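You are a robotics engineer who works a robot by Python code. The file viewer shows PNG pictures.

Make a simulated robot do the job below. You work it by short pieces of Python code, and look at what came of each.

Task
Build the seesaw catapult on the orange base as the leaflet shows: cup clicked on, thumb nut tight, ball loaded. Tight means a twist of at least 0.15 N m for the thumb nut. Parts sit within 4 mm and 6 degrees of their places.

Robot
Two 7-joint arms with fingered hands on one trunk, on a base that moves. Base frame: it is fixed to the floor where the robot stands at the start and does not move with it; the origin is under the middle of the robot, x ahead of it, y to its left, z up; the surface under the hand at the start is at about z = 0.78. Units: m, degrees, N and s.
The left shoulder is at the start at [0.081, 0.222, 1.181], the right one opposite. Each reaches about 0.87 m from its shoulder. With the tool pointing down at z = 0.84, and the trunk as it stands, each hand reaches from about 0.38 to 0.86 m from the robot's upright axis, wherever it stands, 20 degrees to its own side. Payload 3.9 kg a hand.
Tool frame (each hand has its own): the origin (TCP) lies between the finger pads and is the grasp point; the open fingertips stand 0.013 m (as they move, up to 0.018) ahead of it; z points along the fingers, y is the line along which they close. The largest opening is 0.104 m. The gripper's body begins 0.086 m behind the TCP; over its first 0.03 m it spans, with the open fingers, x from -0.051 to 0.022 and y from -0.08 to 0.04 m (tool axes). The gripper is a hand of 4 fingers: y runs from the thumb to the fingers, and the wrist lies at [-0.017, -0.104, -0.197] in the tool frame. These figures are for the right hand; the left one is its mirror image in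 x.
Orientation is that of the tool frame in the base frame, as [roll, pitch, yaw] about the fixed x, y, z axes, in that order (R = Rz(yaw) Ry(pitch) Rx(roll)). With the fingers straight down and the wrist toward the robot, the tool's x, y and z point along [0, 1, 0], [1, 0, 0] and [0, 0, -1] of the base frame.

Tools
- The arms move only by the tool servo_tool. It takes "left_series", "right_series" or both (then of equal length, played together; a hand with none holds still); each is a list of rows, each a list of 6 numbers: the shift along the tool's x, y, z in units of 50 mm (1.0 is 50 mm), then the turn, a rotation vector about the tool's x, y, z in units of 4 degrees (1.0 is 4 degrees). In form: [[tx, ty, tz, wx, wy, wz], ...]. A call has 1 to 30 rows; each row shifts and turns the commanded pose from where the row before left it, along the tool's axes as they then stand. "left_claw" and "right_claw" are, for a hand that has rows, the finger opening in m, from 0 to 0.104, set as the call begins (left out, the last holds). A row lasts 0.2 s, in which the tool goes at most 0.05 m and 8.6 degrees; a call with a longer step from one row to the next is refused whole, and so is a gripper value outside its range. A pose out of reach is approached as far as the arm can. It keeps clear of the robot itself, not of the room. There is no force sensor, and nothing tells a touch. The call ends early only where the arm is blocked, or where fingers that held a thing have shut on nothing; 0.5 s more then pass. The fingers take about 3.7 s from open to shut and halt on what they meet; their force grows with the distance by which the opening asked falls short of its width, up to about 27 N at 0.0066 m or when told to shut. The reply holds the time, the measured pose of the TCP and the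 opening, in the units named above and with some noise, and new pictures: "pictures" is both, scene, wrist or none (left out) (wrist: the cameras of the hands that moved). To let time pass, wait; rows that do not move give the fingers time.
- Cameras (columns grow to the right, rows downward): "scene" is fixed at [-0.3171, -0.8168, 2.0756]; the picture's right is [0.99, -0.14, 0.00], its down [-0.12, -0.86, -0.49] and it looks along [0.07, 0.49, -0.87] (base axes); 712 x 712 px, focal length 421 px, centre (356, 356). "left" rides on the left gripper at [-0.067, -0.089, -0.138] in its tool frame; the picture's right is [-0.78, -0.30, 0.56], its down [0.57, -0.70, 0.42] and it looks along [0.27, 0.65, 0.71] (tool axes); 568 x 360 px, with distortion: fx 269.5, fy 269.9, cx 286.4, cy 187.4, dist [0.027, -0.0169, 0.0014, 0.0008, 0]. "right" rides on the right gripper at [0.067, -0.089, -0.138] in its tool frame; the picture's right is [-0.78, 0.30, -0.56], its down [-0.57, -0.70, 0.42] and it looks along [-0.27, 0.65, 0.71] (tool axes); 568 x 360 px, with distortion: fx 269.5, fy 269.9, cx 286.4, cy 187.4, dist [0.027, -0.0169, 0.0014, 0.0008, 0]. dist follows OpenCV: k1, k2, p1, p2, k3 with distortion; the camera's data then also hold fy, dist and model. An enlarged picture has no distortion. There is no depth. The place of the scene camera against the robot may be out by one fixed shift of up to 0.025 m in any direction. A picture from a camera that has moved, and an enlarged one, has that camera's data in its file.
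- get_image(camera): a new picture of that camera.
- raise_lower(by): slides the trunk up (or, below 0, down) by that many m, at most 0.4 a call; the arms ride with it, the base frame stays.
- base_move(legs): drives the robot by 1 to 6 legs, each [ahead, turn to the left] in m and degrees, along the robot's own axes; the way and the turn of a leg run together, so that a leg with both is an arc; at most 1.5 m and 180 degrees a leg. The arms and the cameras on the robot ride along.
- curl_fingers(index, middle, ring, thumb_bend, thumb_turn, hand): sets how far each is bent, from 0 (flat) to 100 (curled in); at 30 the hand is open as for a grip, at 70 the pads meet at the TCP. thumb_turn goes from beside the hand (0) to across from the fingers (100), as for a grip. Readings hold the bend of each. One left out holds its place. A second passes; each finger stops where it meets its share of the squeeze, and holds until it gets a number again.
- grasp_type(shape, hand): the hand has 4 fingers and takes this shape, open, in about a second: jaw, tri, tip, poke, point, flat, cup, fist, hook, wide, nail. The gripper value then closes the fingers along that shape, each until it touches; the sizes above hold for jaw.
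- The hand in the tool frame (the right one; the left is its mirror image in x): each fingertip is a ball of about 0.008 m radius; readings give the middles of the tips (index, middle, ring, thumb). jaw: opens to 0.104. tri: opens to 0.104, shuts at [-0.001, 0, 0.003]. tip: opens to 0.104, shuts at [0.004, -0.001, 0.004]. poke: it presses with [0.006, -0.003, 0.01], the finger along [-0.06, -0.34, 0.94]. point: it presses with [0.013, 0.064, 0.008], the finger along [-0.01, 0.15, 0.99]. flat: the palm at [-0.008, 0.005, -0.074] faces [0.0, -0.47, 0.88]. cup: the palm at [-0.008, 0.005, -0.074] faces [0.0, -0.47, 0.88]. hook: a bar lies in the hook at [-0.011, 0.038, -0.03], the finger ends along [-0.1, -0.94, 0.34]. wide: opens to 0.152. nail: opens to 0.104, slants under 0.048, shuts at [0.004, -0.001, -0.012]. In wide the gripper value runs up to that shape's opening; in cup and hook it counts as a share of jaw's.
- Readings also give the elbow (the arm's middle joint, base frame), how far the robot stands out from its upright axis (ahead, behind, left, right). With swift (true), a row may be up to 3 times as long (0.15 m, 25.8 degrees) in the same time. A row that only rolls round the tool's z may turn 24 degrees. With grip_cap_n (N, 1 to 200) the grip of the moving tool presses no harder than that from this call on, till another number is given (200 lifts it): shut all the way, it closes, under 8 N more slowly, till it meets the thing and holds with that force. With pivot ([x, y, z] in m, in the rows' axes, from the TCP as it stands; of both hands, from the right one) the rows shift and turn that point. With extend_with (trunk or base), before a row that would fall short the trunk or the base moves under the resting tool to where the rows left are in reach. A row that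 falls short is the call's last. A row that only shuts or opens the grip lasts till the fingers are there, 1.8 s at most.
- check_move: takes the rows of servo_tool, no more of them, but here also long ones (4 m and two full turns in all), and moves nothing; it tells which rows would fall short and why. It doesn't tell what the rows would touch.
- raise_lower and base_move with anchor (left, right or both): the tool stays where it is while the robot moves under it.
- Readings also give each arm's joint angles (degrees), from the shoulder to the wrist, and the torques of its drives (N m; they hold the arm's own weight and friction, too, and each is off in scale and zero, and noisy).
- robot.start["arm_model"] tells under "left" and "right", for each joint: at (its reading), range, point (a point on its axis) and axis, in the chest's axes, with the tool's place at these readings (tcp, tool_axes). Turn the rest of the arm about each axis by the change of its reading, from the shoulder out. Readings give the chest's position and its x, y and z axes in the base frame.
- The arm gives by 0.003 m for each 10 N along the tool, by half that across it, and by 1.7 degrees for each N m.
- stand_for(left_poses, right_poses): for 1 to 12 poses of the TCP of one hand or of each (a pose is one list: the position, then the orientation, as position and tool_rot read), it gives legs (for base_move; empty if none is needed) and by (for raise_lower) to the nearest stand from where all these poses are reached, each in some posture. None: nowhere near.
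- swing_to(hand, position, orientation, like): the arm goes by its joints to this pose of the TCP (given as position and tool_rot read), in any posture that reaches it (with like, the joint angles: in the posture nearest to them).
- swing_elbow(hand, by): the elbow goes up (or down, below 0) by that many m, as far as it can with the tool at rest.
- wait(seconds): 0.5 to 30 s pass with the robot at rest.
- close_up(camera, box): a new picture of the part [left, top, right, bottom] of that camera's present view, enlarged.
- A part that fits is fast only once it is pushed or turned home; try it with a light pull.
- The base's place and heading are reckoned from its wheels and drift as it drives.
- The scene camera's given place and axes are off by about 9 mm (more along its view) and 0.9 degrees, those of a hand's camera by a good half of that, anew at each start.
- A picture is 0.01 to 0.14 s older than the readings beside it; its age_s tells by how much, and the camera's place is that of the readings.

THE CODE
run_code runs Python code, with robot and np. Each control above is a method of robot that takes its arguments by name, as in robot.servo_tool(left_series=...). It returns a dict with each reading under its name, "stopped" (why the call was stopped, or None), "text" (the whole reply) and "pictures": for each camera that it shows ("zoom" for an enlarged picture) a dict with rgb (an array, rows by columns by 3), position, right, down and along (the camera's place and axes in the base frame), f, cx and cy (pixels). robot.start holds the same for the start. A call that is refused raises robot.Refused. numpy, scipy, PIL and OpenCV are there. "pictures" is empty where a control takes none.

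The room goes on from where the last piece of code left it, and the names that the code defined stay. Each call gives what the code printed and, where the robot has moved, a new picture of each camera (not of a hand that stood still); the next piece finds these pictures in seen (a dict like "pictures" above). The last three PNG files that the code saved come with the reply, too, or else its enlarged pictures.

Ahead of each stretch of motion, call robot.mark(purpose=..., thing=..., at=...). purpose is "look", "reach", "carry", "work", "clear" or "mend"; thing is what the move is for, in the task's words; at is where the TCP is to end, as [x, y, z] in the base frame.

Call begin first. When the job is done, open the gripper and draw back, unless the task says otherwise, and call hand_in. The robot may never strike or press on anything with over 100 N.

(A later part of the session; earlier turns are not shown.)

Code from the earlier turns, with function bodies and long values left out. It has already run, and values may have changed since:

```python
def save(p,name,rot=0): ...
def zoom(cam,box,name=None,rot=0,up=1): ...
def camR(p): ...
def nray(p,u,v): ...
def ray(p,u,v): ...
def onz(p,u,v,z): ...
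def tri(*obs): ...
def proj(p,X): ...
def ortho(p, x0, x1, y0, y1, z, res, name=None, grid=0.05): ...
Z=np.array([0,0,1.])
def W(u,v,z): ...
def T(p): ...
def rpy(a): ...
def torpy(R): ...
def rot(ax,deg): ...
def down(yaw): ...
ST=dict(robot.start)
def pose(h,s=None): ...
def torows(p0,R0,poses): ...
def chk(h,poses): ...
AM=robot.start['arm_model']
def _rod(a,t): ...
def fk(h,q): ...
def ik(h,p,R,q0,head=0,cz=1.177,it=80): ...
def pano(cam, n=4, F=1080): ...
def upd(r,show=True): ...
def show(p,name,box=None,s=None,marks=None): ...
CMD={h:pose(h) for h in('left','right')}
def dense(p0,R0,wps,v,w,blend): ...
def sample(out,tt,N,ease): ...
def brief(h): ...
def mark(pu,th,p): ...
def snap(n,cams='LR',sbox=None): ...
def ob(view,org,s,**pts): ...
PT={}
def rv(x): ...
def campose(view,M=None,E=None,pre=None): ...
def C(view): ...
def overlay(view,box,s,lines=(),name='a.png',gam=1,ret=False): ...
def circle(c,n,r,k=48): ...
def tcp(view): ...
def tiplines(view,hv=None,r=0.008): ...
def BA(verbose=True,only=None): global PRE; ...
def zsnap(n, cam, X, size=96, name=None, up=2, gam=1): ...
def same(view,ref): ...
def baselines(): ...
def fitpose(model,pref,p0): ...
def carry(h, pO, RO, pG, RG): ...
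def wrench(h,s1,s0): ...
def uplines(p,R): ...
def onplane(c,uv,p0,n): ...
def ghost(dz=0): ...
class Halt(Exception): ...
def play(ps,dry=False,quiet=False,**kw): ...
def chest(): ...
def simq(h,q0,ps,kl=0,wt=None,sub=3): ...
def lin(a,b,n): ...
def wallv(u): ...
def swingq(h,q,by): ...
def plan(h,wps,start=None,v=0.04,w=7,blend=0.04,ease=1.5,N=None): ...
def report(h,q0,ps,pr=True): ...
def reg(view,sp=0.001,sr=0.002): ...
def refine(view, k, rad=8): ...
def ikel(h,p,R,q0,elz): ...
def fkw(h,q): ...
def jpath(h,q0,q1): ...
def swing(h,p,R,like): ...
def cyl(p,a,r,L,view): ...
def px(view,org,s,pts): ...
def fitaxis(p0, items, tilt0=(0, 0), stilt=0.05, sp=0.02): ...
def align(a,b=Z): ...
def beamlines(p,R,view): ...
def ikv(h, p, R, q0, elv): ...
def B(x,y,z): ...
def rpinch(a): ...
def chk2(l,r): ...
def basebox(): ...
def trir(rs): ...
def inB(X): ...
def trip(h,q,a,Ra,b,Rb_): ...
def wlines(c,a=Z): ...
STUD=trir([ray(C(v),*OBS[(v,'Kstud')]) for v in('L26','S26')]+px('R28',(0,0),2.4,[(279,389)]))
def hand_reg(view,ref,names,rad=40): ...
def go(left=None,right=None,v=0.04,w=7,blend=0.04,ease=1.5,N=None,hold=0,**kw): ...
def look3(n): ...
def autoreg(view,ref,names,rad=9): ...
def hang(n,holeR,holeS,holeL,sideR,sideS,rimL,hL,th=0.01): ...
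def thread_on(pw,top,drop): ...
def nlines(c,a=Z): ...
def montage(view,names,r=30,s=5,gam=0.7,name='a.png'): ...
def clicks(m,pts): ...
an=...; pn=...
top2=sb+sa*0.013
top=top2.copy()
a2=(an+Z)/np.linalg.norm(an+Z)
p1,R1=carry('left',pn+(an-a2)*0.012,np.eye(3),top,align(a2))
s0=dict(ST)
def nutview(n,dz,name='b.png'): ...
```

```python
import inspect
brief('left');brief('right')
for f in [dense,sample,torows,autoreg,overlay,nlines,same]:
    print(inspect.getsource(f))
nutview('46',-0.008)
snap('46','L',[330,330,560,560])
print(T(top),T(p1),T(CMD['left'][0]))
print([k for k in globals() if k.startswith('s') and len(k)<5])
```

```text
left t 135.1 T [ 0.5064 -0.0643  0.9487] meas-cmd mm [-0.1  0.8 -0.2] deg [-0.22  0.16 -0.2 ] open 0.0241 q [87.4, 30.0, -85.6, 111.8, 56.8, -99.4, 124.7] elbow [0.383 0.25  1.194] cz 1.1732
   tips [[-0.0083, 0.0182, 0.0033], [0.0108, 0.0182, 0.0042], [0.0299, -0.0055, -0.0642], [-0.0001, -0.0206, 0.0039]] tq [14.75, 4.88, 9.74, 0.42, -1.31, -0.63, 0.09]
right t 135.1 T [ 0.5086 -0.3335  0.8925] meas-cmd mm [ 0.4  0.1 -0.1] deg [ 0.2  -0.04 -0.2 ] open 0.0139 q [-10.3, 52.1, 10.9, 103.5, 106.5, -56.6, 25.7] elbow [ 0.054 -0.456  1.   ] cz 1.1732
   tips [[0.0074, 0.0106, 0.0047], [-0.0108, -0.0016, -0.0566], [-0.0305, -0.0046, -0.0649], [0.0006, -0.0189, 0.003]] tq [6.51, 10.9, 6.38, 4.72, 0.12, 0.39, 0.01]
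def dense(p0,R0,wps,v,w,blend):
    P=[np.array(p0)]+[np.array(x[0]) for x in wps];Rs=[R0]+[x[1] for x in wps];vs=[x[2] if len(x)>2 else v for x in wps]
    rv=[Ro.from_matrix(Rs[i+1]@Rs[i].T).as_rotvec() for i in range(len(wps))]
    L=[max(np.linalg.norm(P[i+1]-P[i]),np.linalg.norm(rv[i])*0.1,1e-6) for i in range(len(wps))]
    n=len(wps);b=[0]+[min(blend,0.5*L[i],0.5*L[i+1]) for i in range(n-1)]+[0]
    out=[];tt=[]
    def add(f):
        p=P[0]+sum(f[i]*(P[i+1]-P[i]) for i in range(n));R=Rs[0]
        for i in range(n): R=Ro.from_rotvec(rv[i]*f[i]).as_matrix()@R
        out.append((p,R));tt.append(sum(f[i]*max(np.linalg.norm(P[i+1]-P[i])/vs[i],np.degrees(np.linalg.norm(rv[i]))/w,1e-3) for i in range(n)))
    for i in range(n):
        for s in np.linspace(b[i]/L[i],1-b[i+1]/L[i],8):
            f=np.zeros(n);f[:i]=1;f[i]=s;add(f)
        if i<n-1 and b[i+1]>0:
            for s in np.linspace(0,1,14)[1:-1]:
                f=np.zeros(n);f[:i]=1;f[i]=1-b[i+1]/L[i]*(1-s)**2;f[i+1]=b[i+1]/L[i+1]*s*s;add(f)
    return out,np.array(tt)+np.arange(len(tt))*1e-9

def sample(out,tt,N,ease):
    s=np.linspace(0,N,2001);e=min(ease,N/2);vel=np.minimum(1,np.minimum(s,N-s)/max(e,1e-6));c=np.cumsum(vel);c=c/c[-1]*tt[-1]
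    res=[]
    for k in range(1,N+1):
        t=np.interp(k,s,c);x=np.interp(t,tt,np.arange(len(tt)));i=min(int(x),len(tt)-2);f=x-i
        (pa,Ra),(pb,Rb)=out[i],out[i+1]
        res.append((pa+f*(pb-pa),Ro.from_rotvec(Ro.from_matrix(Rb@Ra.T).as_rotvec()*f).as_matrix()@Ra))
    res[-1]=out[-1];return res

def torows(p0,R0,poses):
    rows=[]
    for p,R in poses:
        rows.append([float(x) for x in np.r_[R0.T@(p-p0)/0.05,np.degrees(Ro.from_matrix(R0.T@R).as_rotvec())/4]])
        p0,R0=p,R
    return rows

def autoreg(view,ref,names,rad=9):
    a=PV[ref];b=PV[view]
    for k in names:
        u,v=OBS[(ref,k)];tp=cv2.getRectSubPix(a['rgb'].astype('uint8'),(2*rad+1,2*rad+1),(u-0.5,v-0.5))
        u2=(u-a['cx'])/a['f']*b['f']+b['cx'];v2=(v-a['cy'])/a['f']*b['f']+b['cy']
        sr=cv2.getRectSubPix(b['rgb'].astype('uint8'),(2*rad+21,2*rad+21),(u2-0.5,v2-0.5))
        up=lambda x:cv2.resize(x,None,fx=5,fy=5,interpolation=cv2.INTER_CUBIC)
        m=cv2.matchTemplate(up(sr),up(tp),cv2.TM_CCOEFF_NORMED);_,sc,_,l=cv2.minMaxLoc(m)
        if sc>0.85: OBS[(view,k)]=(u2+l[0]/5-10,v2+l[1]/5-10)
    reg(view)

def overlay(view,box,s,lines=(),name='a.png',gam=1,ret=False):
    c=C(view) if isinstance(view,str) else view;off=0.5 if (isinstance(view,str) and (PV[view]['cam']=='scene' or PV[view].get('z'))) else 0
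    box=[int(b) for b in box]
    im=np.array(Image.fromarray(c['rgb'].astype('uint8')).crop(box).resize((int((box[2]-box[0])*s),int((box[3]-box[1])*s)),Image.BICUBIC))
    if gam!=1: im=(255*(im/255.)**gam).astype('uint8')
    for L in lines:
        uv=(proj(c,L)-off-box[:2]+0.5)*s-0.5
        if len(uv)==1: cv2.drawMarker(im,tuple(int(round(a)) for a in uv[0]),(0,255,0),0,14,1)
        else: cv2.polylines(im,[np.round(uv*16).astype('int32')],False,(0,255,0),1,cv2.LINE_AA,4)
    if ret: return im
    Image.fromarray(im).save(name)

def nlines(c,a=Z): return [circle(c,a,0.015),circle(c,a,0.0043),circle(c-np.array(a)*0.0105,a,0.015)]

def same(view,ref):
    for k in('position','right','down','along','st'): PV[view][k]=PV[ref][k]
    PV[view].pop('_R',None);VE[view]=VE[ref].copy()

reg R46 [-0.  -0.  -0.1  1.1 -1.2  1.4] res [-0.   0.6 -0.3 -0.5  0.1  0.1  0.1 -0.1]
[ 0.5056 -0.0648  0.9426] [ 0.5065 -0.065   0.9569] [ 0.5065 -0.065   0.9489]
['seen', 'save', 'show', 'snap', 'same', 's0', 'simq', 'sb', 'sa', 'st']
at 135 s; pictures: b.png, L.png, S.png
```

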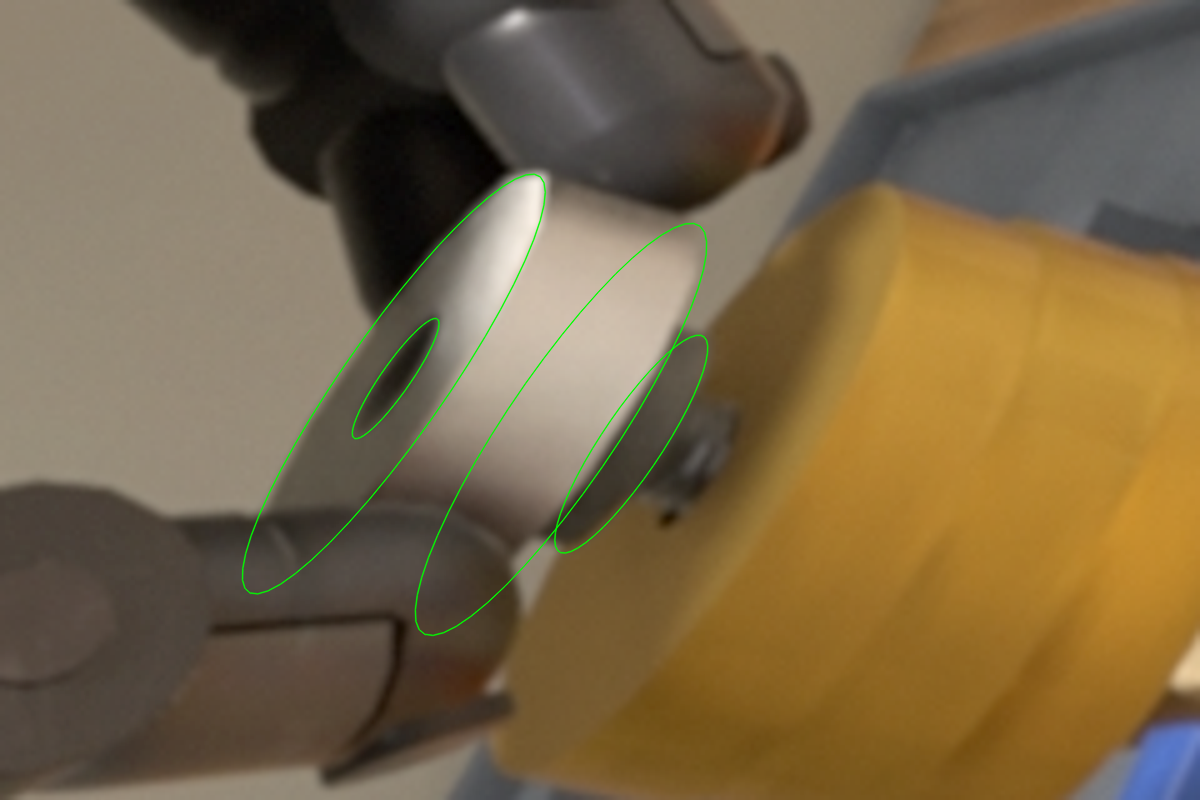

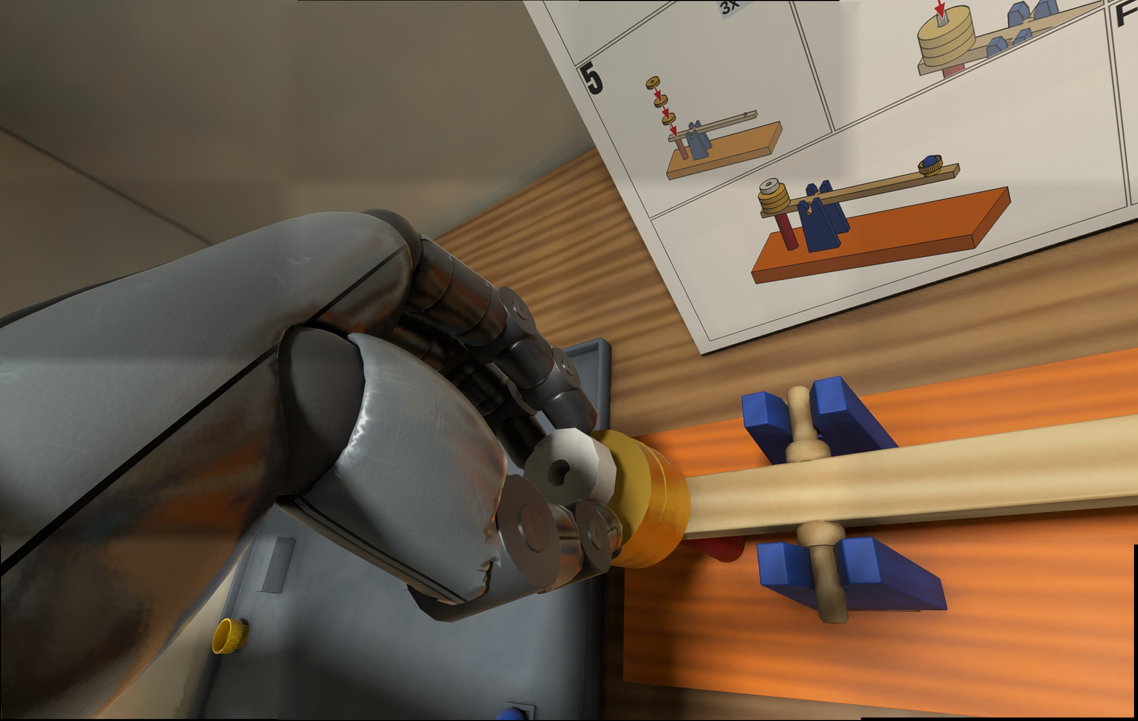

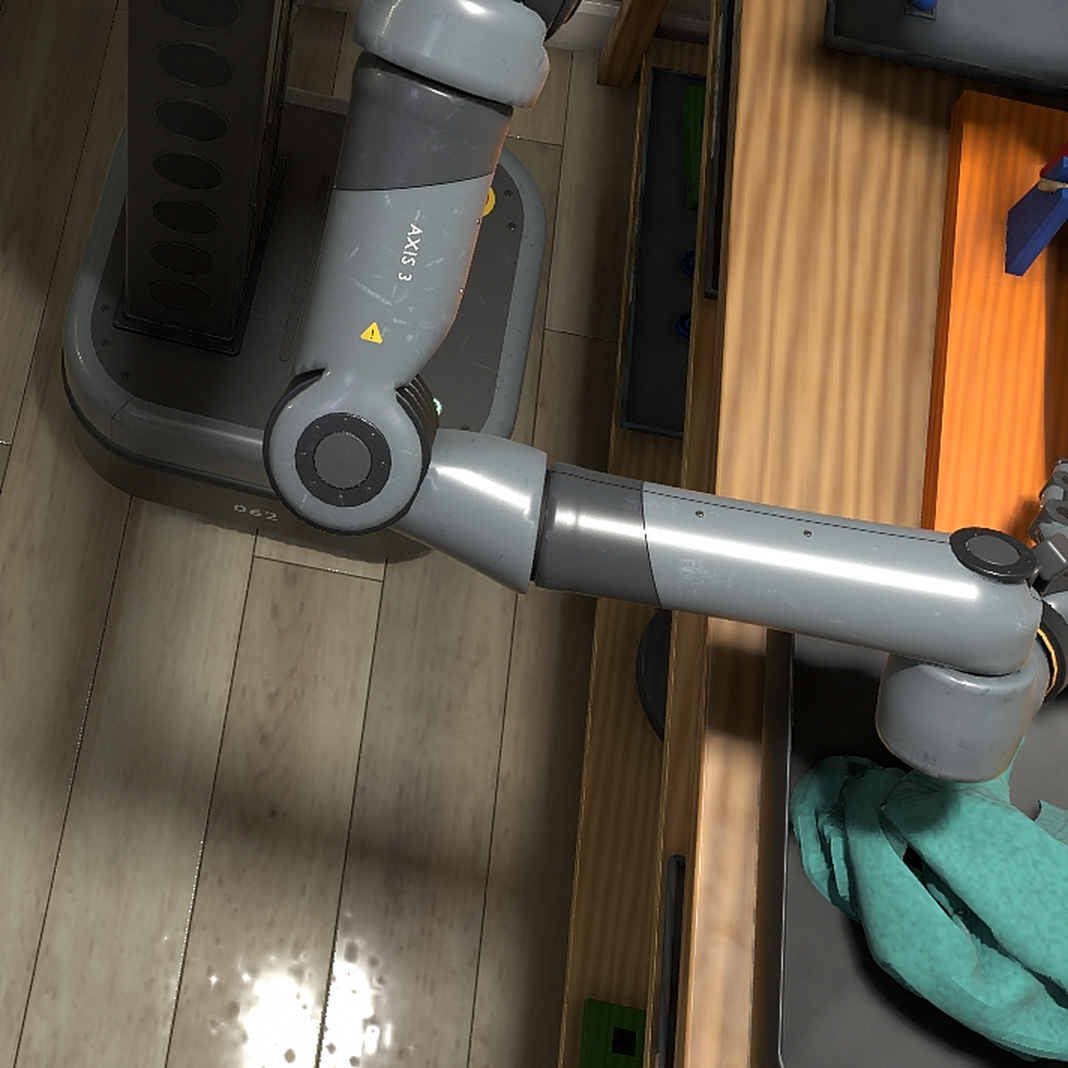

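```python
s8=dict(ST)
mark('work','thumb nut',p1-Z*0.011)
go(left=[(p1-Z*0.011,R1,0.0015)],ease=1)
print(wrench('left',ST,s8),wrench('left',ST,s0))
nutview('47',-0.011)
```

```text
["left joints allow a turn about the tool's z of: [270.0, -60.0]"]
left t 136.1 T [ 0.507  -0.0653  0.9484] meas-cmd mm [ 0.6 -0.2  2.5] deg [-0.18  0.07 -0.1 ] open 0.0244 q [87.3, 29.8, -85.7, 111.7, 56.5, -99.4, 124.8] elbow [0.38  0.252 1.19 ] cz 1.1732
   tips [[-0.0083, 0.0182, 0.0033], [0.0105, 0.0184, 0.0034], [0.0299, -0.0055, -0.0642], [0.0004, -0.0212, 0.0018]] tq [12.88, 3.15, 8.35, 0.51, -0.74, -0.06, -0.01]
(array([-0.2, -1.5, -4.7]), array([-1.87, -1.73, -1.39,  0.09,  0.57,  0.57, -0.1 ])) (array([-0.9, -0.4, -3.4]), array([-0.91, -0.82, -1.66,  0.69,  0.58,  0.29, -0.06]))
reg R47 [-0.2 -0.1 -0.1  0.9 -1.2  1.4] res [ 0.   0.4 -0.3 -0.4  0.1  0.3  0.1 -0.3]
at 136 s; pictures: scene, b.png
```

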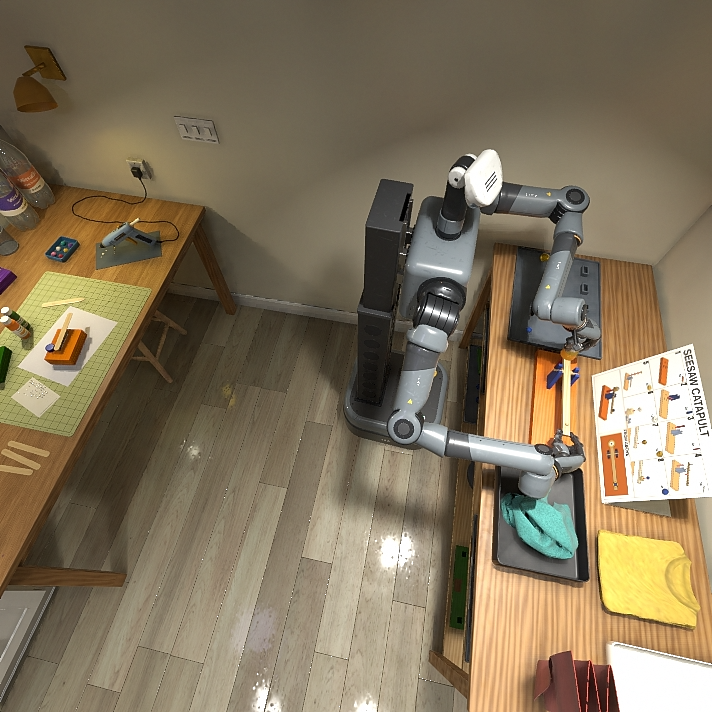

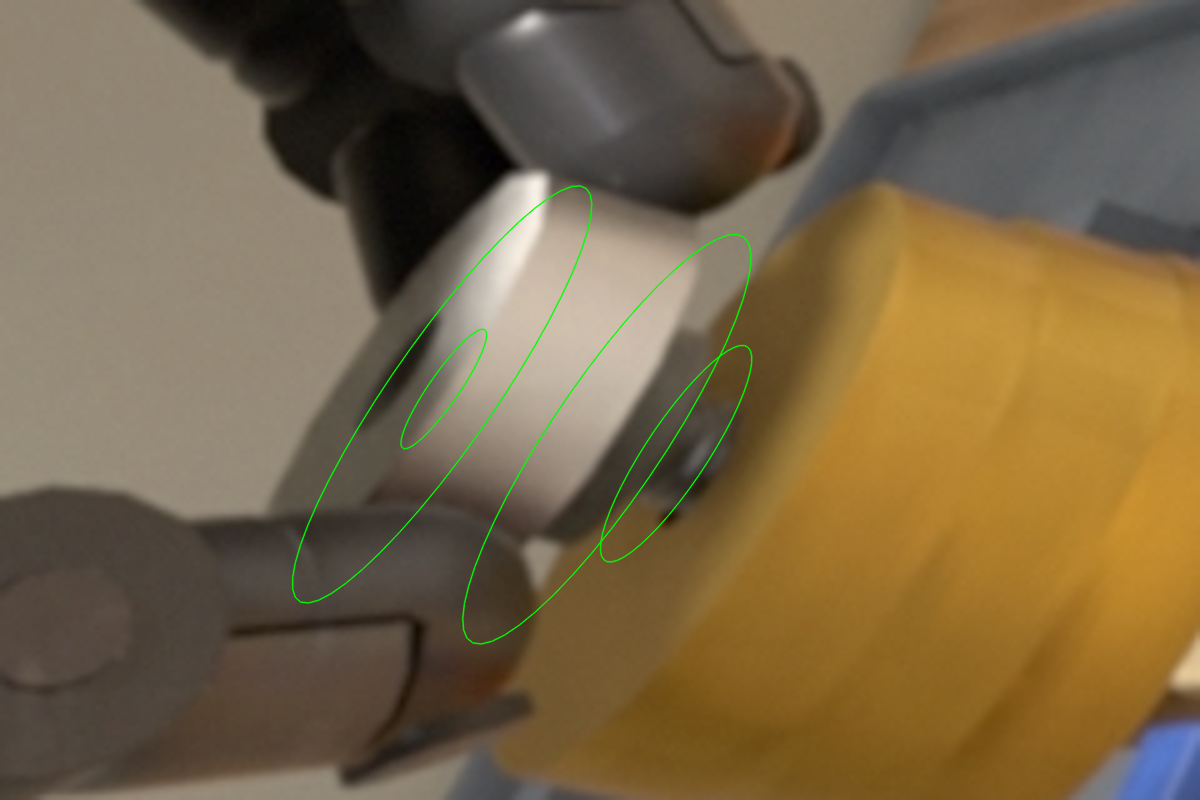

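```python
def arc(p,R,c,deg,step=8.3,dz=0,ease=1.5,ax=None):
    ax=Z if ax is None else ax
    N=int(np.ceil(abs(deg)/step+ease))
    s=np.linspace(0,N,2001);vel=np.minimum(1,np.minimum(s,N-s)/ease);cc=np.cumsum(vel);cc/=cc[-1]
    out=[]
    for k in range(1,N+1):
        f=np.interp(k,s,cc);Q=rot(ax,deg*f);out.append((c+Q@(p-c)+ax*dz*f,Q@R))
    return out
for d in(-210,-235):
    ps=arc(*CMD['left'],top,d)
    print(len(ps));report('left',ST['left_joint angles'],ps)
    o=simq('left',ST['left_joint angles'],ps)
    for x in o[::4]+[o[-1]]: print(np.round(x[0]),np.round(x[1],3))
    play({'left':ps},dry=True)
print(AM['left']['range'])
```

```text
27
left wall gap 0.146 elbow zmin 1.179 end [0.379 0.179 1.181] q [  88.   15.  -72.   61.  120. -108. -117.] margins [79. 38. 55. 22. 40.  7. 49.]
[ 87.  31. -86. 113.  55. -98. 123.] [0.379 0.256 1.192]
[ 86.  42. -89. 121.  47. -76.  96.] [0.366 0.31  1.203]
[ 86.  50. -90. 121.  52. -51.  62.] [0.349 0.348 1.215]
[ 91.  51. -90. 115.  88. -36.   7.] [0.348 0.346 1.236]
[ 84.  44. -77.  98. 117. -56. -47.] [0.362 0.32  1.2  ]
[ 84.  31. -72.  80. 124. -81. -80.] [0.378 0.263 1.182]
[  87.   19.  -72.   65.  122. -102. -109.] [0.381 0.197 1.18 ]
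[  88.   15.  -72.   61.  120. -108. -117.] [0.379 0.179 1.181]
27 rows ['every row is in reach']
30
left wall gap 0.146 elbow zmin 1.179 end [0.374 0.149 1.184] q [  91.   10.  -75.   59.  114. -116. -139.] margins [79. 33. 55. 22. 40. -1. 33.]
[ 87.  31. -86. 113.  55. -98. 123.] [0.379 0.256 1.192]
[ 86.  42. -89. 121.  47. -76.  96.] [0.366 0.31  1.203]
[ 86.  50. -90. 121.  52. -51.  62.] [0.349 0.348 1.215]
[ 91.  51. -90. 115.  88. -36.   7.] [0.348 0.346 1.236]
[ 84.  44. -77.  98. 117. -56. -47.] [0.363 0.32  1.2  ]
[ 84.  31. -72.  80. 124. -81. -80.] [0.378 0.263 1.182]
[  87.   18.  -72.   64.  122. -103. -109.] [0.381 0.196 1.18 ]
[  90.   10.  -74.   59.  114. -115. -137.] [0.374 0.151 1.183]
[  91.   10.  -75.   59.  114. -116. -139.] [0.374 0.149 1.184]
30 rows ['every row is in reach']
[[-66.0, 170.0], [-23.0, 147.0], [-147.0, 147.0], [2.0, 144.0], [-164.0, 164.0], [-115.0, 115.0], [-172.0, 172.0]]
at 136 s; pictures: scene
```

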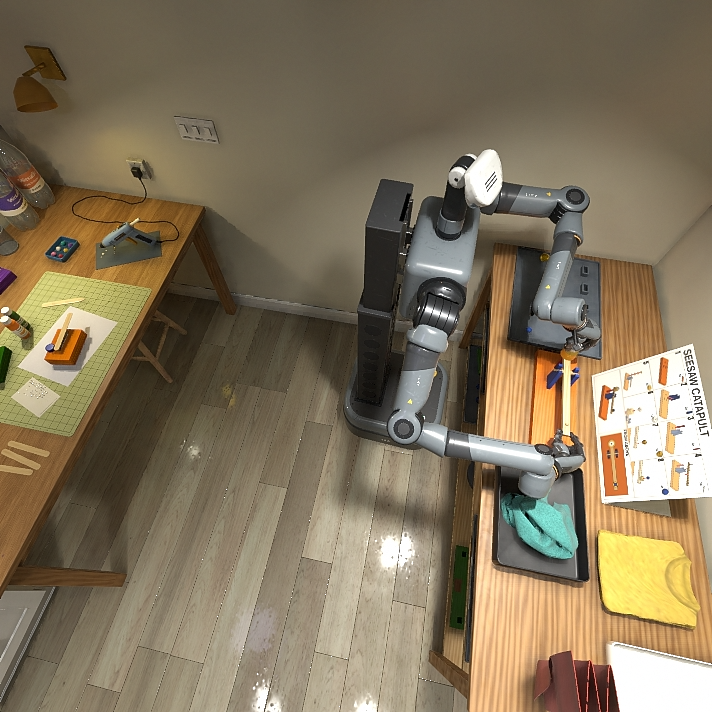

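```python
ps=arc(*CMD['left'],top,-210)
mark('work','thumb nut',ps[-1][0])
play({'left':ps});brief('right')
nutview('48',-0.009)
snap('48','L')
```

```text
["left joints allow a turn about the tool's z of: [60.0, -110.0]"]
left t 141.8 T [ 0.5054 -0.064   0.9472] meas-cmd mm [0.4 0.2 1.3] deg [-0.37 -0.1  -0.1 ] open 0.023 q [86.9, 15.0, -71.3, 61.4, 118.7, -107.5, -117.6] elbow [0.38  0.18  1.184] cz 1.1798
   tips [[-0.0083, 0.0182, 0.0033], [0.0106, 0.0176, 0.0031], [0.0299, -0.0055, -0.0642], [-0.0012, -0.0212, 0.0026]] tq [16.15, 3.07, 7.85, 1.84, 0.23, 0.62, -0.1]
right t 141.8 T [ 0.5082 -0.3341  0.8928] meas-cmd mm [ 0.  -0.5  0.2] deg [ 0.09 -0.02 -0.19] open 0.0139 q [-10.1, 52.0, 10.2, 102.5, 106.9, -56.2, 24.5] elbow [ 0.052 -0.454  1.005] cz 1.1798
   tips [[0.0074, 0.0106, 0.0047], [-0.0108, -0.0016, -0.0566], [-0.0305, -0.0046, -0.0649], [0.0006, -0.0189, 0.003]] tq [7.24, 11.27, 5.93, 5.89, 0.71, 0.18, -0.01]
reg R48 [-0.2 -0.2  0.   1.3 -1.6  1.5] res [-0.5 -0.1  0.   0.3  0.3 -0.2]
at 142 s; pictures: scene, left, b.png, L.png
```

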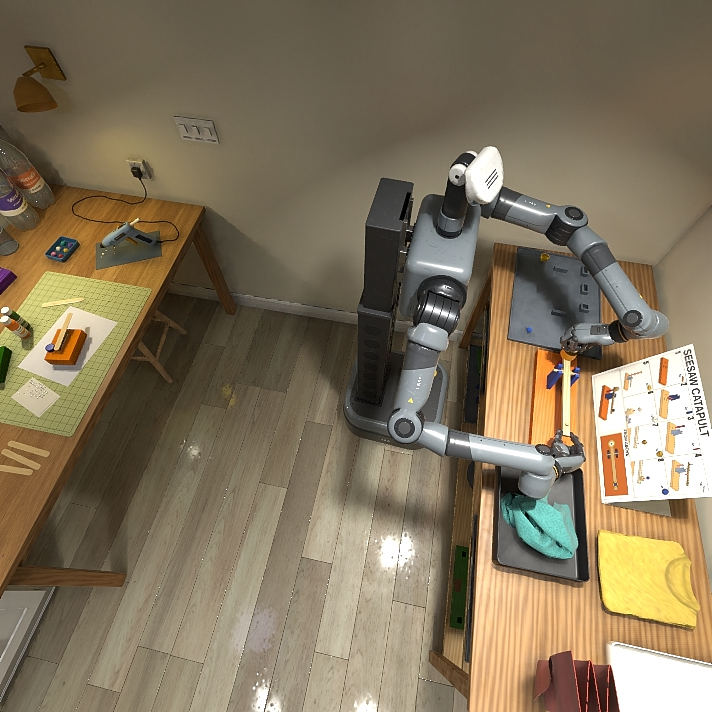

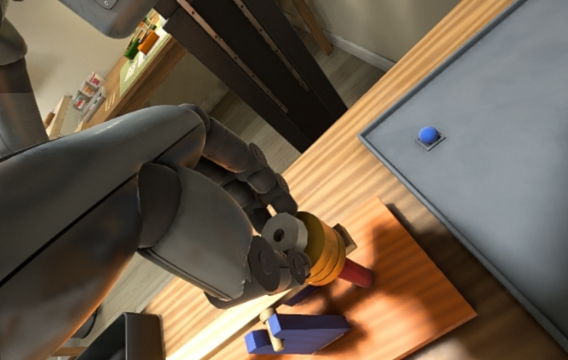

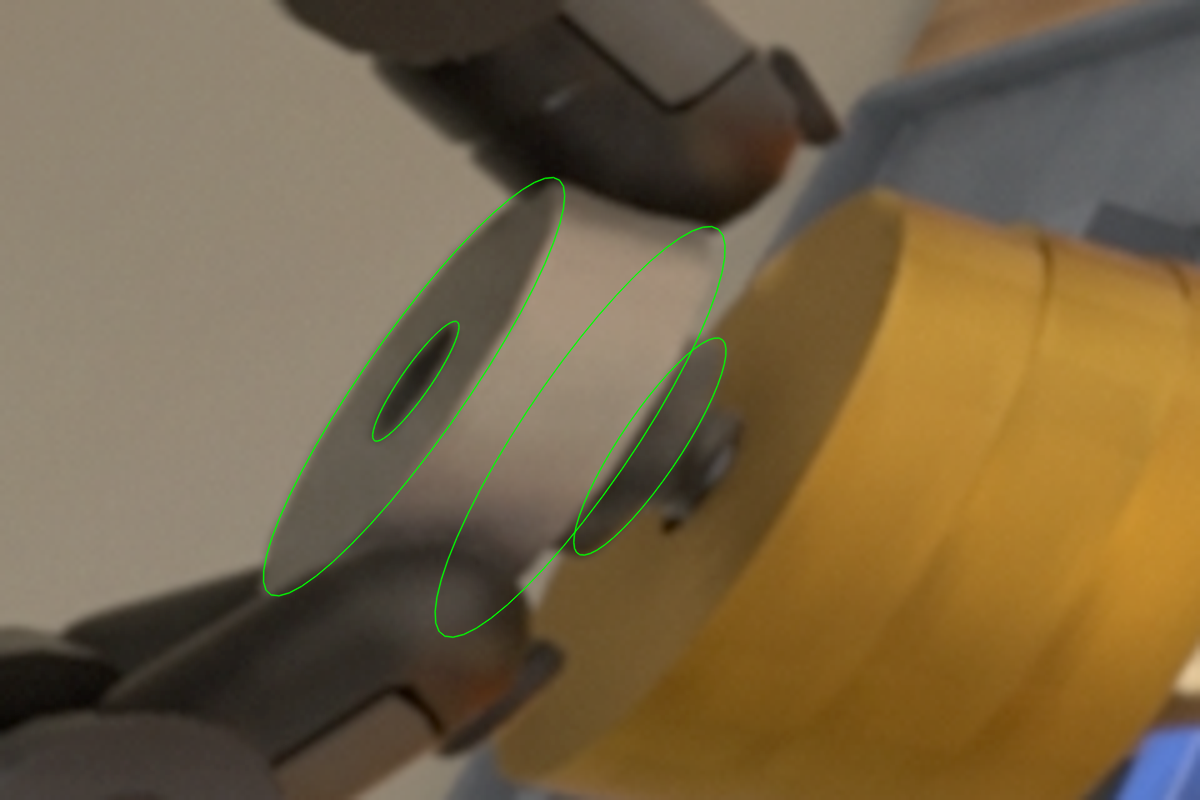

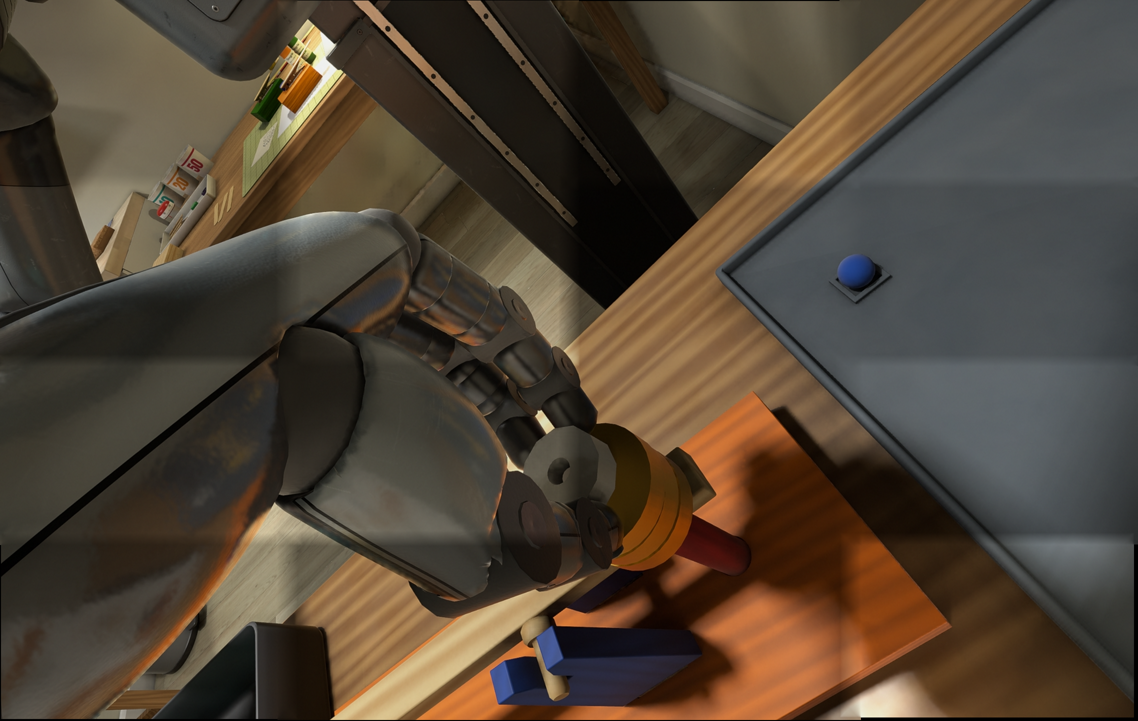

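```python
pp,RRx,pts,axs=fk('left',ST['left_joint angles'])
print(np.round(pts,3),pp)
sc=seen['scene']
print({k:np.round(T(v),3) for k,v in PT.items()})
```

```text
[[ 0.07   0.154  0.   ]
 [ 0.09   0.217  0.019]
 [ 0.177  0.216  0.013]
 [ 0.378  0.182  0.001]
 [ 0.455  0.099 -0.001]
 [ 0.608 -0.083 -0.036]
 [ 0.575 -0.081 -0.08 ]] [ 0.5057 -0.0617 -0.2331]
{'Afrt': array([0.615, 0.301, 0.904]), 'Anrt': array([0.604, 0.301, 0.904]), 'Aflt': array([0.616, 0.333, 0.904]), 'Anlt': array([0.605, 0.333, 0.903]), 'Annl': array([0.605, 0.322, 0.884]), 'Annr': array([0.604, 0.312, 0.884]), 'Anrs': array([0.604, 0.292, 0.804]), 'Anls': array([0.605, 0.342, 0.804]), 'Afrs': array([0.615, 0.292, 0.804]), 'hAnrt': array([0.598, 0.297, 0.801]), 'hAnrb': array([0.598, 0.297, 0.784]), 'hAnlt': array([0.599, 0.338, 0.801]), 'hBnrt': array([0.599, 0.386, 0.801]), 'hBnrb': array([0.599, 0.386, 0.784]), 'post': array([0.609, 0.227, 0.881]), 'hPnrt': array([0.594, 0.212, 0.801]), 'hPnrb': array([0.594, 0.213, 0.784]), 'hPnlt': array([0.594, 0.242, 0.801]), 'hPflt': array([0.624, 0.242, 0.801]), 'hPinr': array([0.599, 0.217, 0.801]), 'hPinl': array([0.599, 0.237, 0.801]), 'hPifl': array([0.619, 0.237, 0.801]), 'nut': array([0.621, 0.136, 0.799]), 'bnl': array([ 0.446, -0.006,  0.81 ]), 'bfl': array([ 0.575, -0.009,  0.81 ]), 'hole': array([ 0.509, -0.065,  0.81 ]), 'sNnl': array([ 0.478, -0.111,  0.81 ]), 'sNfl': array([ 0.491, -0.111,  0.81 ]), 'sNfr': array([ 0.49 , -0.142,  0.81 ]), 'sNnr': array([ 0.478, -0.142,  0.81 ]), 'sFnl': array([ 0.526, -0.112,  0.81 ]), 'sFfl': array([ 0.539, -0.112,  0.81 ]), 'sFfr': array([ 0.538, -0.143,  0.81 ]), 'sFnr': array([ 0.526, -0.143,  0.81 ]), 'lfi': array([ 0.638, -0.059,  0.792]), 'lfo': array([ 0.634, -0.049,  0.785]), 'w2': array([0.394, 0.234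, 0.794]), 'w1': array([0.487, 0.299, 0.794]), 'ball': array([0.417, 0.079, 0.794]), 'stud': array([0.521, 0.38 , 0.857]), 'bmnr': array([0.508, 0.108, 0.815]), 'bmfr': array([0.527, 0.108, 0.815]), 'hPfrt': array([0.623, 0.212, 0.801]), 'bnr': array([ 0.44 , -0.366,  0.81 ]), 'bfr': array([ 0.569, -0.368,  0.81 ]), 'bnrb': array([ 0.44 , -0.366,  0.782]), 'Bnrs': array([0.606, 0.383, 0.803]), 'cup': array([0.457, 0.436, 0.805]), 'bmnl': array([0.512, 0.406, 0.815]), 'peg': array([0.518, 0.14 , 0.821]), 'w3': array([0.533, 0.138, 0.794]), 'rRnl': array([0.493, 0.183, 0.804]), 'rRnr': array([0.493, 0.173, 0.803]), 'faBL': array([ 0.651, -0.268,  0.796]), 'fan': array([ 0.669, -0.296,  0.824]), 'H4frt': array([ 0.538, -0.142,  0.94 ]), 'H4nrt': array([ 0.526, -0.143,  0.941]), 'H4frs': array([ 0.538, -0.151,  0.84 ]), 'H4nrs': array([ 0.526, -0.151,  0.841]), 'H4nls': array([ 0.526, -0.102,  0.84 ]), 'Bflt': array([0.617, 0.423, 0.903]), 'Bnlt': array([0.606, 0.423, 0.903]), 'Bfrt': array([0.616, 0.391, 0.904]), 'Bnls': array([0.605, 0.431, 0.804]), 'Jfrt': array([ 0.489, -0.142,  0.938]), 'Jnrt': array([ 0.478, -0.142,  0.937]), 'Jfrs': array([ 0.487, -0.149,  0.838]), 'Jnrs': array([ 0.476, -0.149,  0.839]), 'Jnls': array([ 0.476, -0.1  ,  0.839]), 'Nnlt': array([ 0.478, -0.111,  0.91 ]), 'Nflt': array([ 0.49 , -0.111,  0.91 ]), 'Nnrt': array([ 0.478, -0.142,  0.91 ]), 'Nfrt': array([ 0.49 , -0.142,  0.91 ]), 'Nnls': array([ 0.478, -0.102,  0.81 ]), 'Nnnl': array([ 0.479, -0.122,  0.889]), 'Nnnr': array([ 0.478, -0.131,  0.89 ]), 'Fnlt': array([ 0.527, -0.112,  0.91 ]), 'Ffrt': array([ 0.538, -0.144,  0.91 ]), 'Fnls': array([ 0.527, -0.103,  0.81 ]), 'Nnrs': array([ 0.479, -0.151,  0.81 ]), 'Nfrs': array([ 0.49 , -0.151,  0.811]), 'Mfr': array([ 0.514, -0.337,  0.925]),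 'Mnr': array([ 0.494, -0.337,  0.924]), 'Mnrb': array([ 0.494, -0.336,  0.913]), 'Fnrs': array([ 0.526, -0.153,  0.81 ]), 'Kstud': array([ 0.508, -0.065,  0.943]), 'Knl': array([ 0.498, -0.039,  0.9  ]), 'T39': array([ 0.506, -0.064,  0.942])}
at 142 s; pictures: none, as the robot has not moved
```

```python
SC=W(0.5057,-0.0646,0)
def rollrows(p0,R0,p1_,R1_,deg,step,lead=0,ease=1.5):
    # pure rolls from (p0,R0) to (p1_,R1_); shift and lean go into the slow first and last rows
    N=int(np.ceil(abs(deg)/step+ease))
    s=np.linspace(0,N,2001);vel=np.minimum(1,np.minimum(s,N-s)/ease);cc=np.cumsum(vel);cc/=cc[-1]
    pm=np.r_[p1_[:2],(p0[2]+p1_[2])/2]
    out=[(p0,R0)]*lead
    for k in range(1,N+1):
        f=np.interp(k,s,cc);out.append((pm if k<N else p1_,rot(Z,deg*(f-1))@R1_))
    return out
q=ST['left_joint angles']
for y1 in(45,55):
    ps=rollrows(*CMD['left'],SC+Z*0.9472,down(y1),y1+185,20,1)
    g,q1=report('left',q,ps);print(len(ps),np.round(torows(*CMD['left'],ps),3)[[0,1,2,3,-2,-1]])
    play({'left':ps},dry=True)
    ps2=rollrows(*ps[-1],SC+Z*0.9462,down(y1-240),-240,14,1)
    g,q2=report('left',q1,ps2);print(len(ps2))
```

```text
left wall gap 0.146 elbow zmin 1.179 end [0.382 0.221 1.185] q [  87.   23.  -84.  104.   63. -109.  141.] margins [80. 38. 53. 22. 41.  6. 31.]
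14 [[ 0.     0.     0.     0.     0.     0.   ]
 [ 0.006 -0.016 -0.012 -0.027 -0.236 -1.677]
 [ 0.     0.     0.    -0.     0.    -4.589]
 [ 0.     0.     0.     0.     0.    -5.   ]
 [ 0.     0.     0.     0.     0.    -4.578]
 [ 0.     0.    -0.013  0.     0.    -1.656]]
14 rows ['every row is in reach']
left wall gap 0.146 elbow zmin 1.185 end [0.376 0.158 1.188] q [  90.   11.  -75.   58.  118. -111. -127.] margins [78. 34. 52. 22. 39.  4. 31.]
20
left wall gap 0.147 elbow zmin 1.178 end [0.381 0.207 1.178] q [  86.   20.  -82.   99.   67. -114.  149.] margins [79. 38. 53. 22. 41.  1. 23.]
15 [[ 0.     0.     0.     0.     0.     0.   ]
 [ 0.006 -0.016 -0.012 -0.028 -0.236 -1.611]
 [ 0.     0.     0.     0.     0.    -4.406]
 [ 0.     0.     0.     0.     0.    -4.8  ]
 [ 0.     0.     0.    -0.     0.    -4.394]
 [ 0.     0.    -0.013  0.     0.    -1.589]]
15 rows ['every row is in reach']
left wall gap 0.146 elbow zmin 1.178 end [0.379 0.173 1.187] q [  89.   14.  -74.   59.  120. -107. -118.] margins [77. 37. 53. 22. 39.  1. 23.]
20
at 142 s; pictures: scene
```

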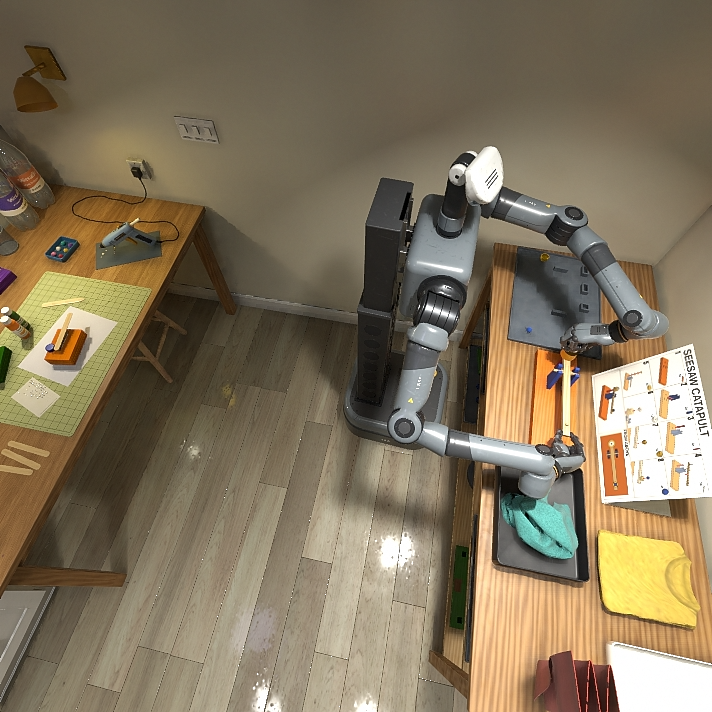

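```python
t0=ST['time']
ps=rollrows(*CMD['left'],SC+Z*0.9472,down(45),230,20,1)
mark('work','thumb nut',ps[-1][0])
play({'left':ps},left_claw=0.037);print(len(ps),ST['time']-t0)
sfree=dict(ST)
nutview('49',-0.009)
snap('49','L')
```

```text
["left joints allow a turn about the tool's z of: [110.0, -40.0]"]
left t 146.0 T [ 0.5046 -0.0661  0.9467] meas-cmd mm [-1.1 -1.5 -0.5] deg [-0.14 -0.28 -0.1 ] open 0.0373 q [94.0, 24.5, -89.3, 105.2, 69.9, -103.3, 144.2] elbow [0.381 0.215 1.219] cz 1.1765
   tips [[-0.0087, 0.026, 0.0039], [0.0103, 0.0257, 0.0031], [0.03, -0.0071, -0.054], [0.0005, -0.0276, 0.0034]] tq [14.85, 4.63, 9.43, -0.66, -1.07, -0.69, 0.1]
14 4.199999999999989
reg R49 [-0.3 -0.2 -0.   0.9 -1.1  1. ] res [-0.   0.3 -0.1 -0.5 -0.1  0.2  0.2 -0.1]
at 146 s; pictures: scene, left, b.png, L.png
```

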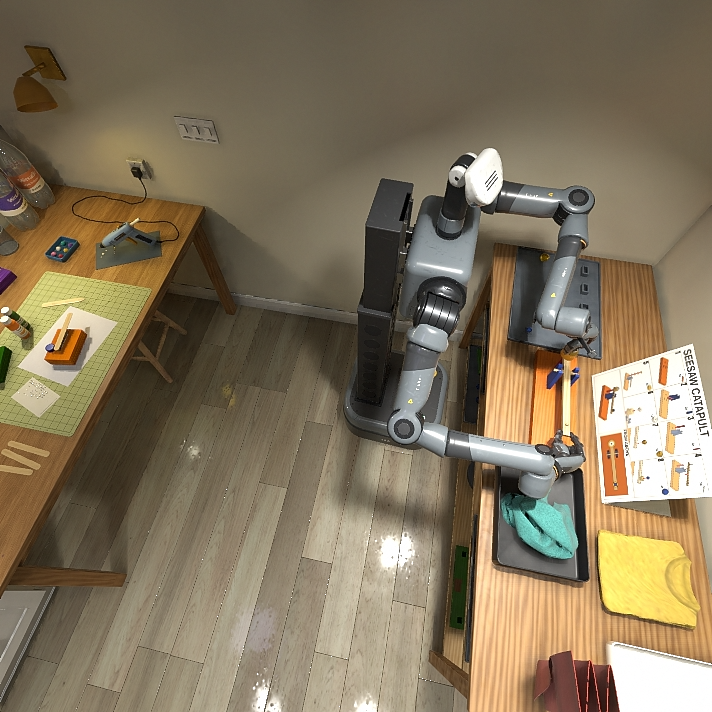

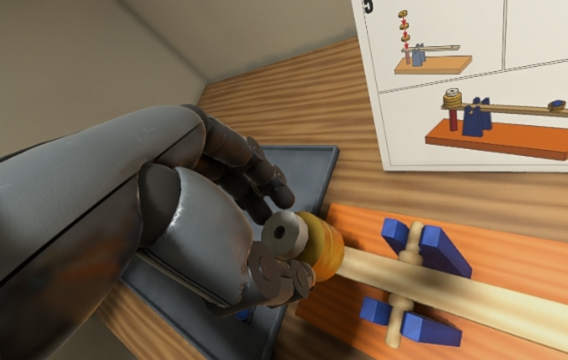

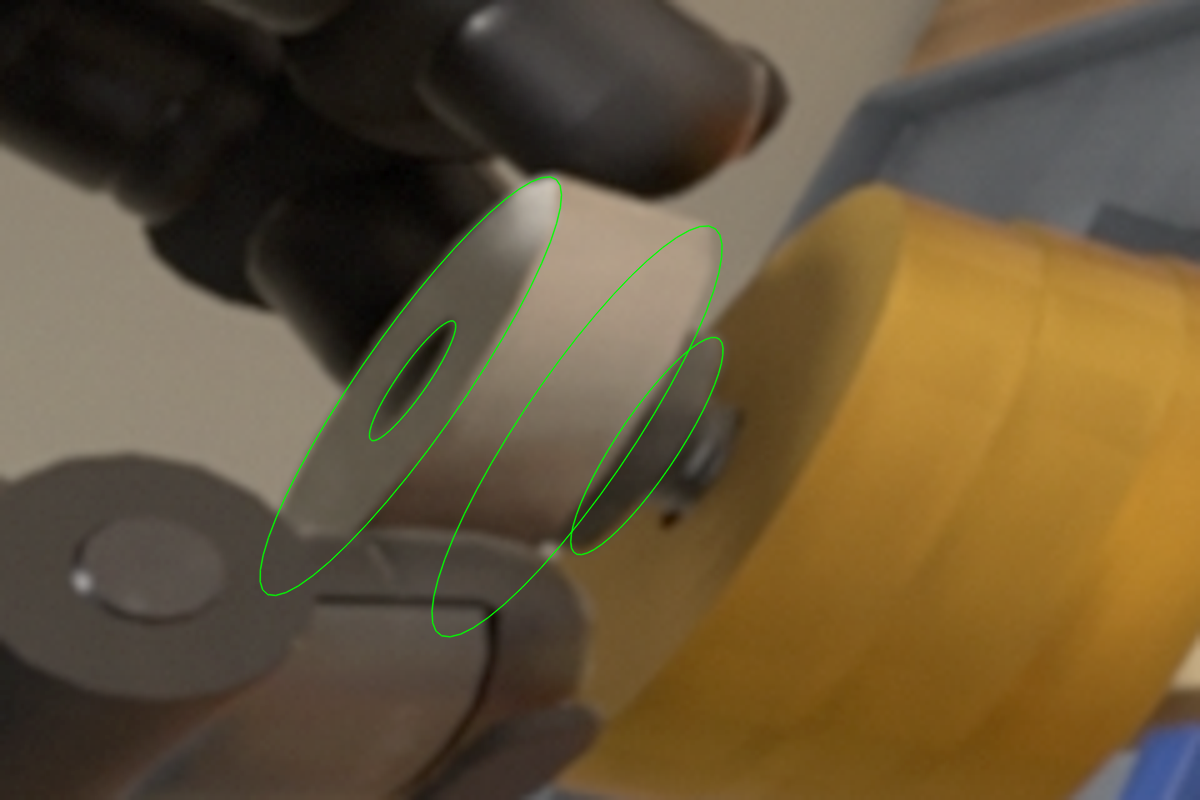

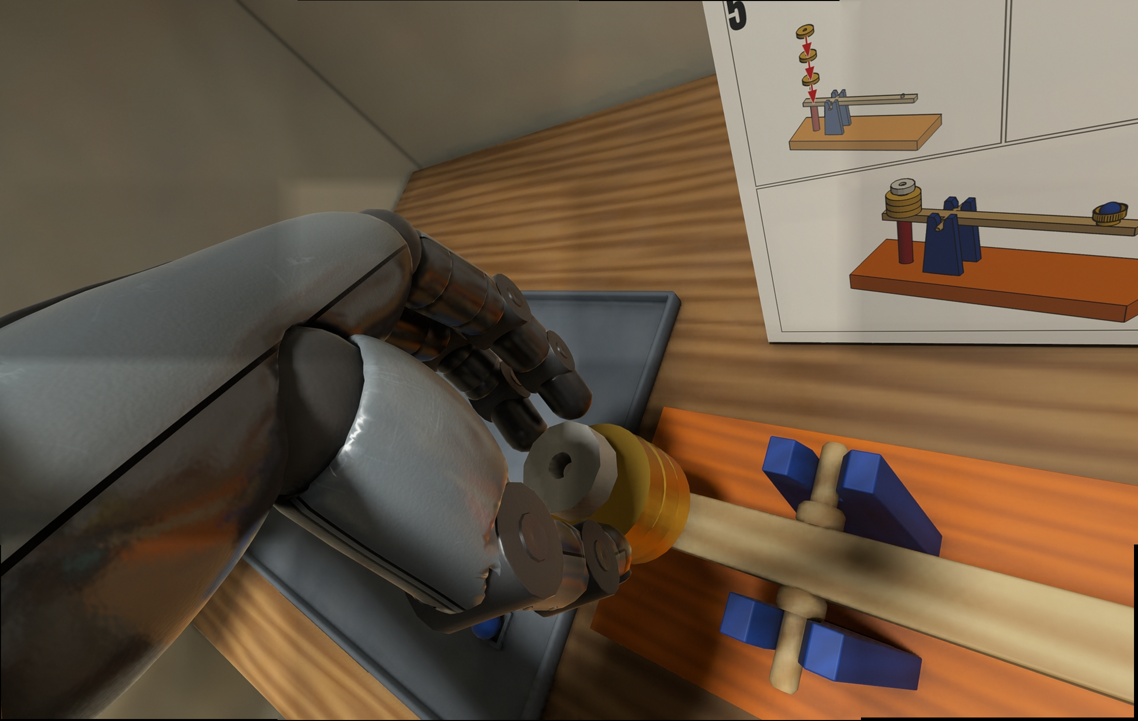

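```python
t0=ST['time']
ps=rollrows(*CMD['left'],SC+Z*0.9462,down(-195),-240,14,0)
mark('work','thumb nut',ps[-1][0])
play({'left':[CMD['left']]},left_claw=0,grip_cap_n=8);print(ST['time']-t0)
assert 0.02<ST['left_opening']<0.027
play({'left':ps});print(len(ps),ST['time']-t0);brief('right')
nutview('50',-0.010)
snap('50','L')
```

```text
["left joints allow a turn about the tool's z of: [110.0, -40.0]"]
left t 147.5 T [ 0.5056 -0.0642  0.9474] meas-cmd mm [-0.1  0.4  0.2] deg [-0.07 -0.21 -0.3 ] open 0.0237 q [94.0, 24.4, -89.3, 105.0, 69.9, -103.2, 143.9] elbow [0.382 0.218 1.219] cz 1.1766
   tips [[-0.0086, 0.0189, 0.004], [0.0112, 0.0191, 0.0042], [0.0296, -0.0072, -0.0601], [-0.0004, -0.0206, 0.0019]] tq [15.49, 4.5, 9.38, -0.25, -1.3, -0.58, 0.08]
1.5
["left joints allow a turn about the tool's z of: [50.0, -120.0]"]
left t 151.7 T [ 0.5066 -0.0644  0.9456] meas-cmd mm [ 0.9  0.2 -0.6] deg [-0.65  0.28  0.2 ] open 0.023 q [92.4, 11.8, -79.0, 57.1, 122.9, -109.1, -128.3] elbow [0.377 0.155 1.197] cz 1.1779
   tips [[-0.0086, 0.0189, 0.004], [0.0104, 0.0186, 0.0043], [0.0299, -0.0043, -0.0636], [-0.0001, -0.0203, 0.0033]] tq [18.31, 4.02, 8.32, 0.12, 0.08, -0.02, -0.02]
19 5.699999999999989
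right t 151.7 T [ 0.5088 -0.335   0.892 ] meas-cmd mm [ 0.5 -1.5 -0.6] deg [ 0.09 -0.02 -0.19] open 0.0131 q [-10.2, 52.2, 10.4, 102.8, 107.0, -56.2, 24.8] elbow [ 0.051 -0.459  1.001] cz 1.1779
   tips [[0.0074, 0.0106, 0.0047], [-0.0108, -0.0016, -0.0566], [-0.0305, -0.0046, -0.0649], [0.0008, -0.0191, 0.0014]] tq [7.54, 10.6, 5.42, 5.98, 0.63, 0.27, 0.03]
reg R50 [-0.3 -0.8 -0.1  1.7 -2.6  1.6] res [-0.9 -0.5  0.2  0.4  0.5 -0.1]
at 152 s; pictures: scene, left, b.png, L.png
```

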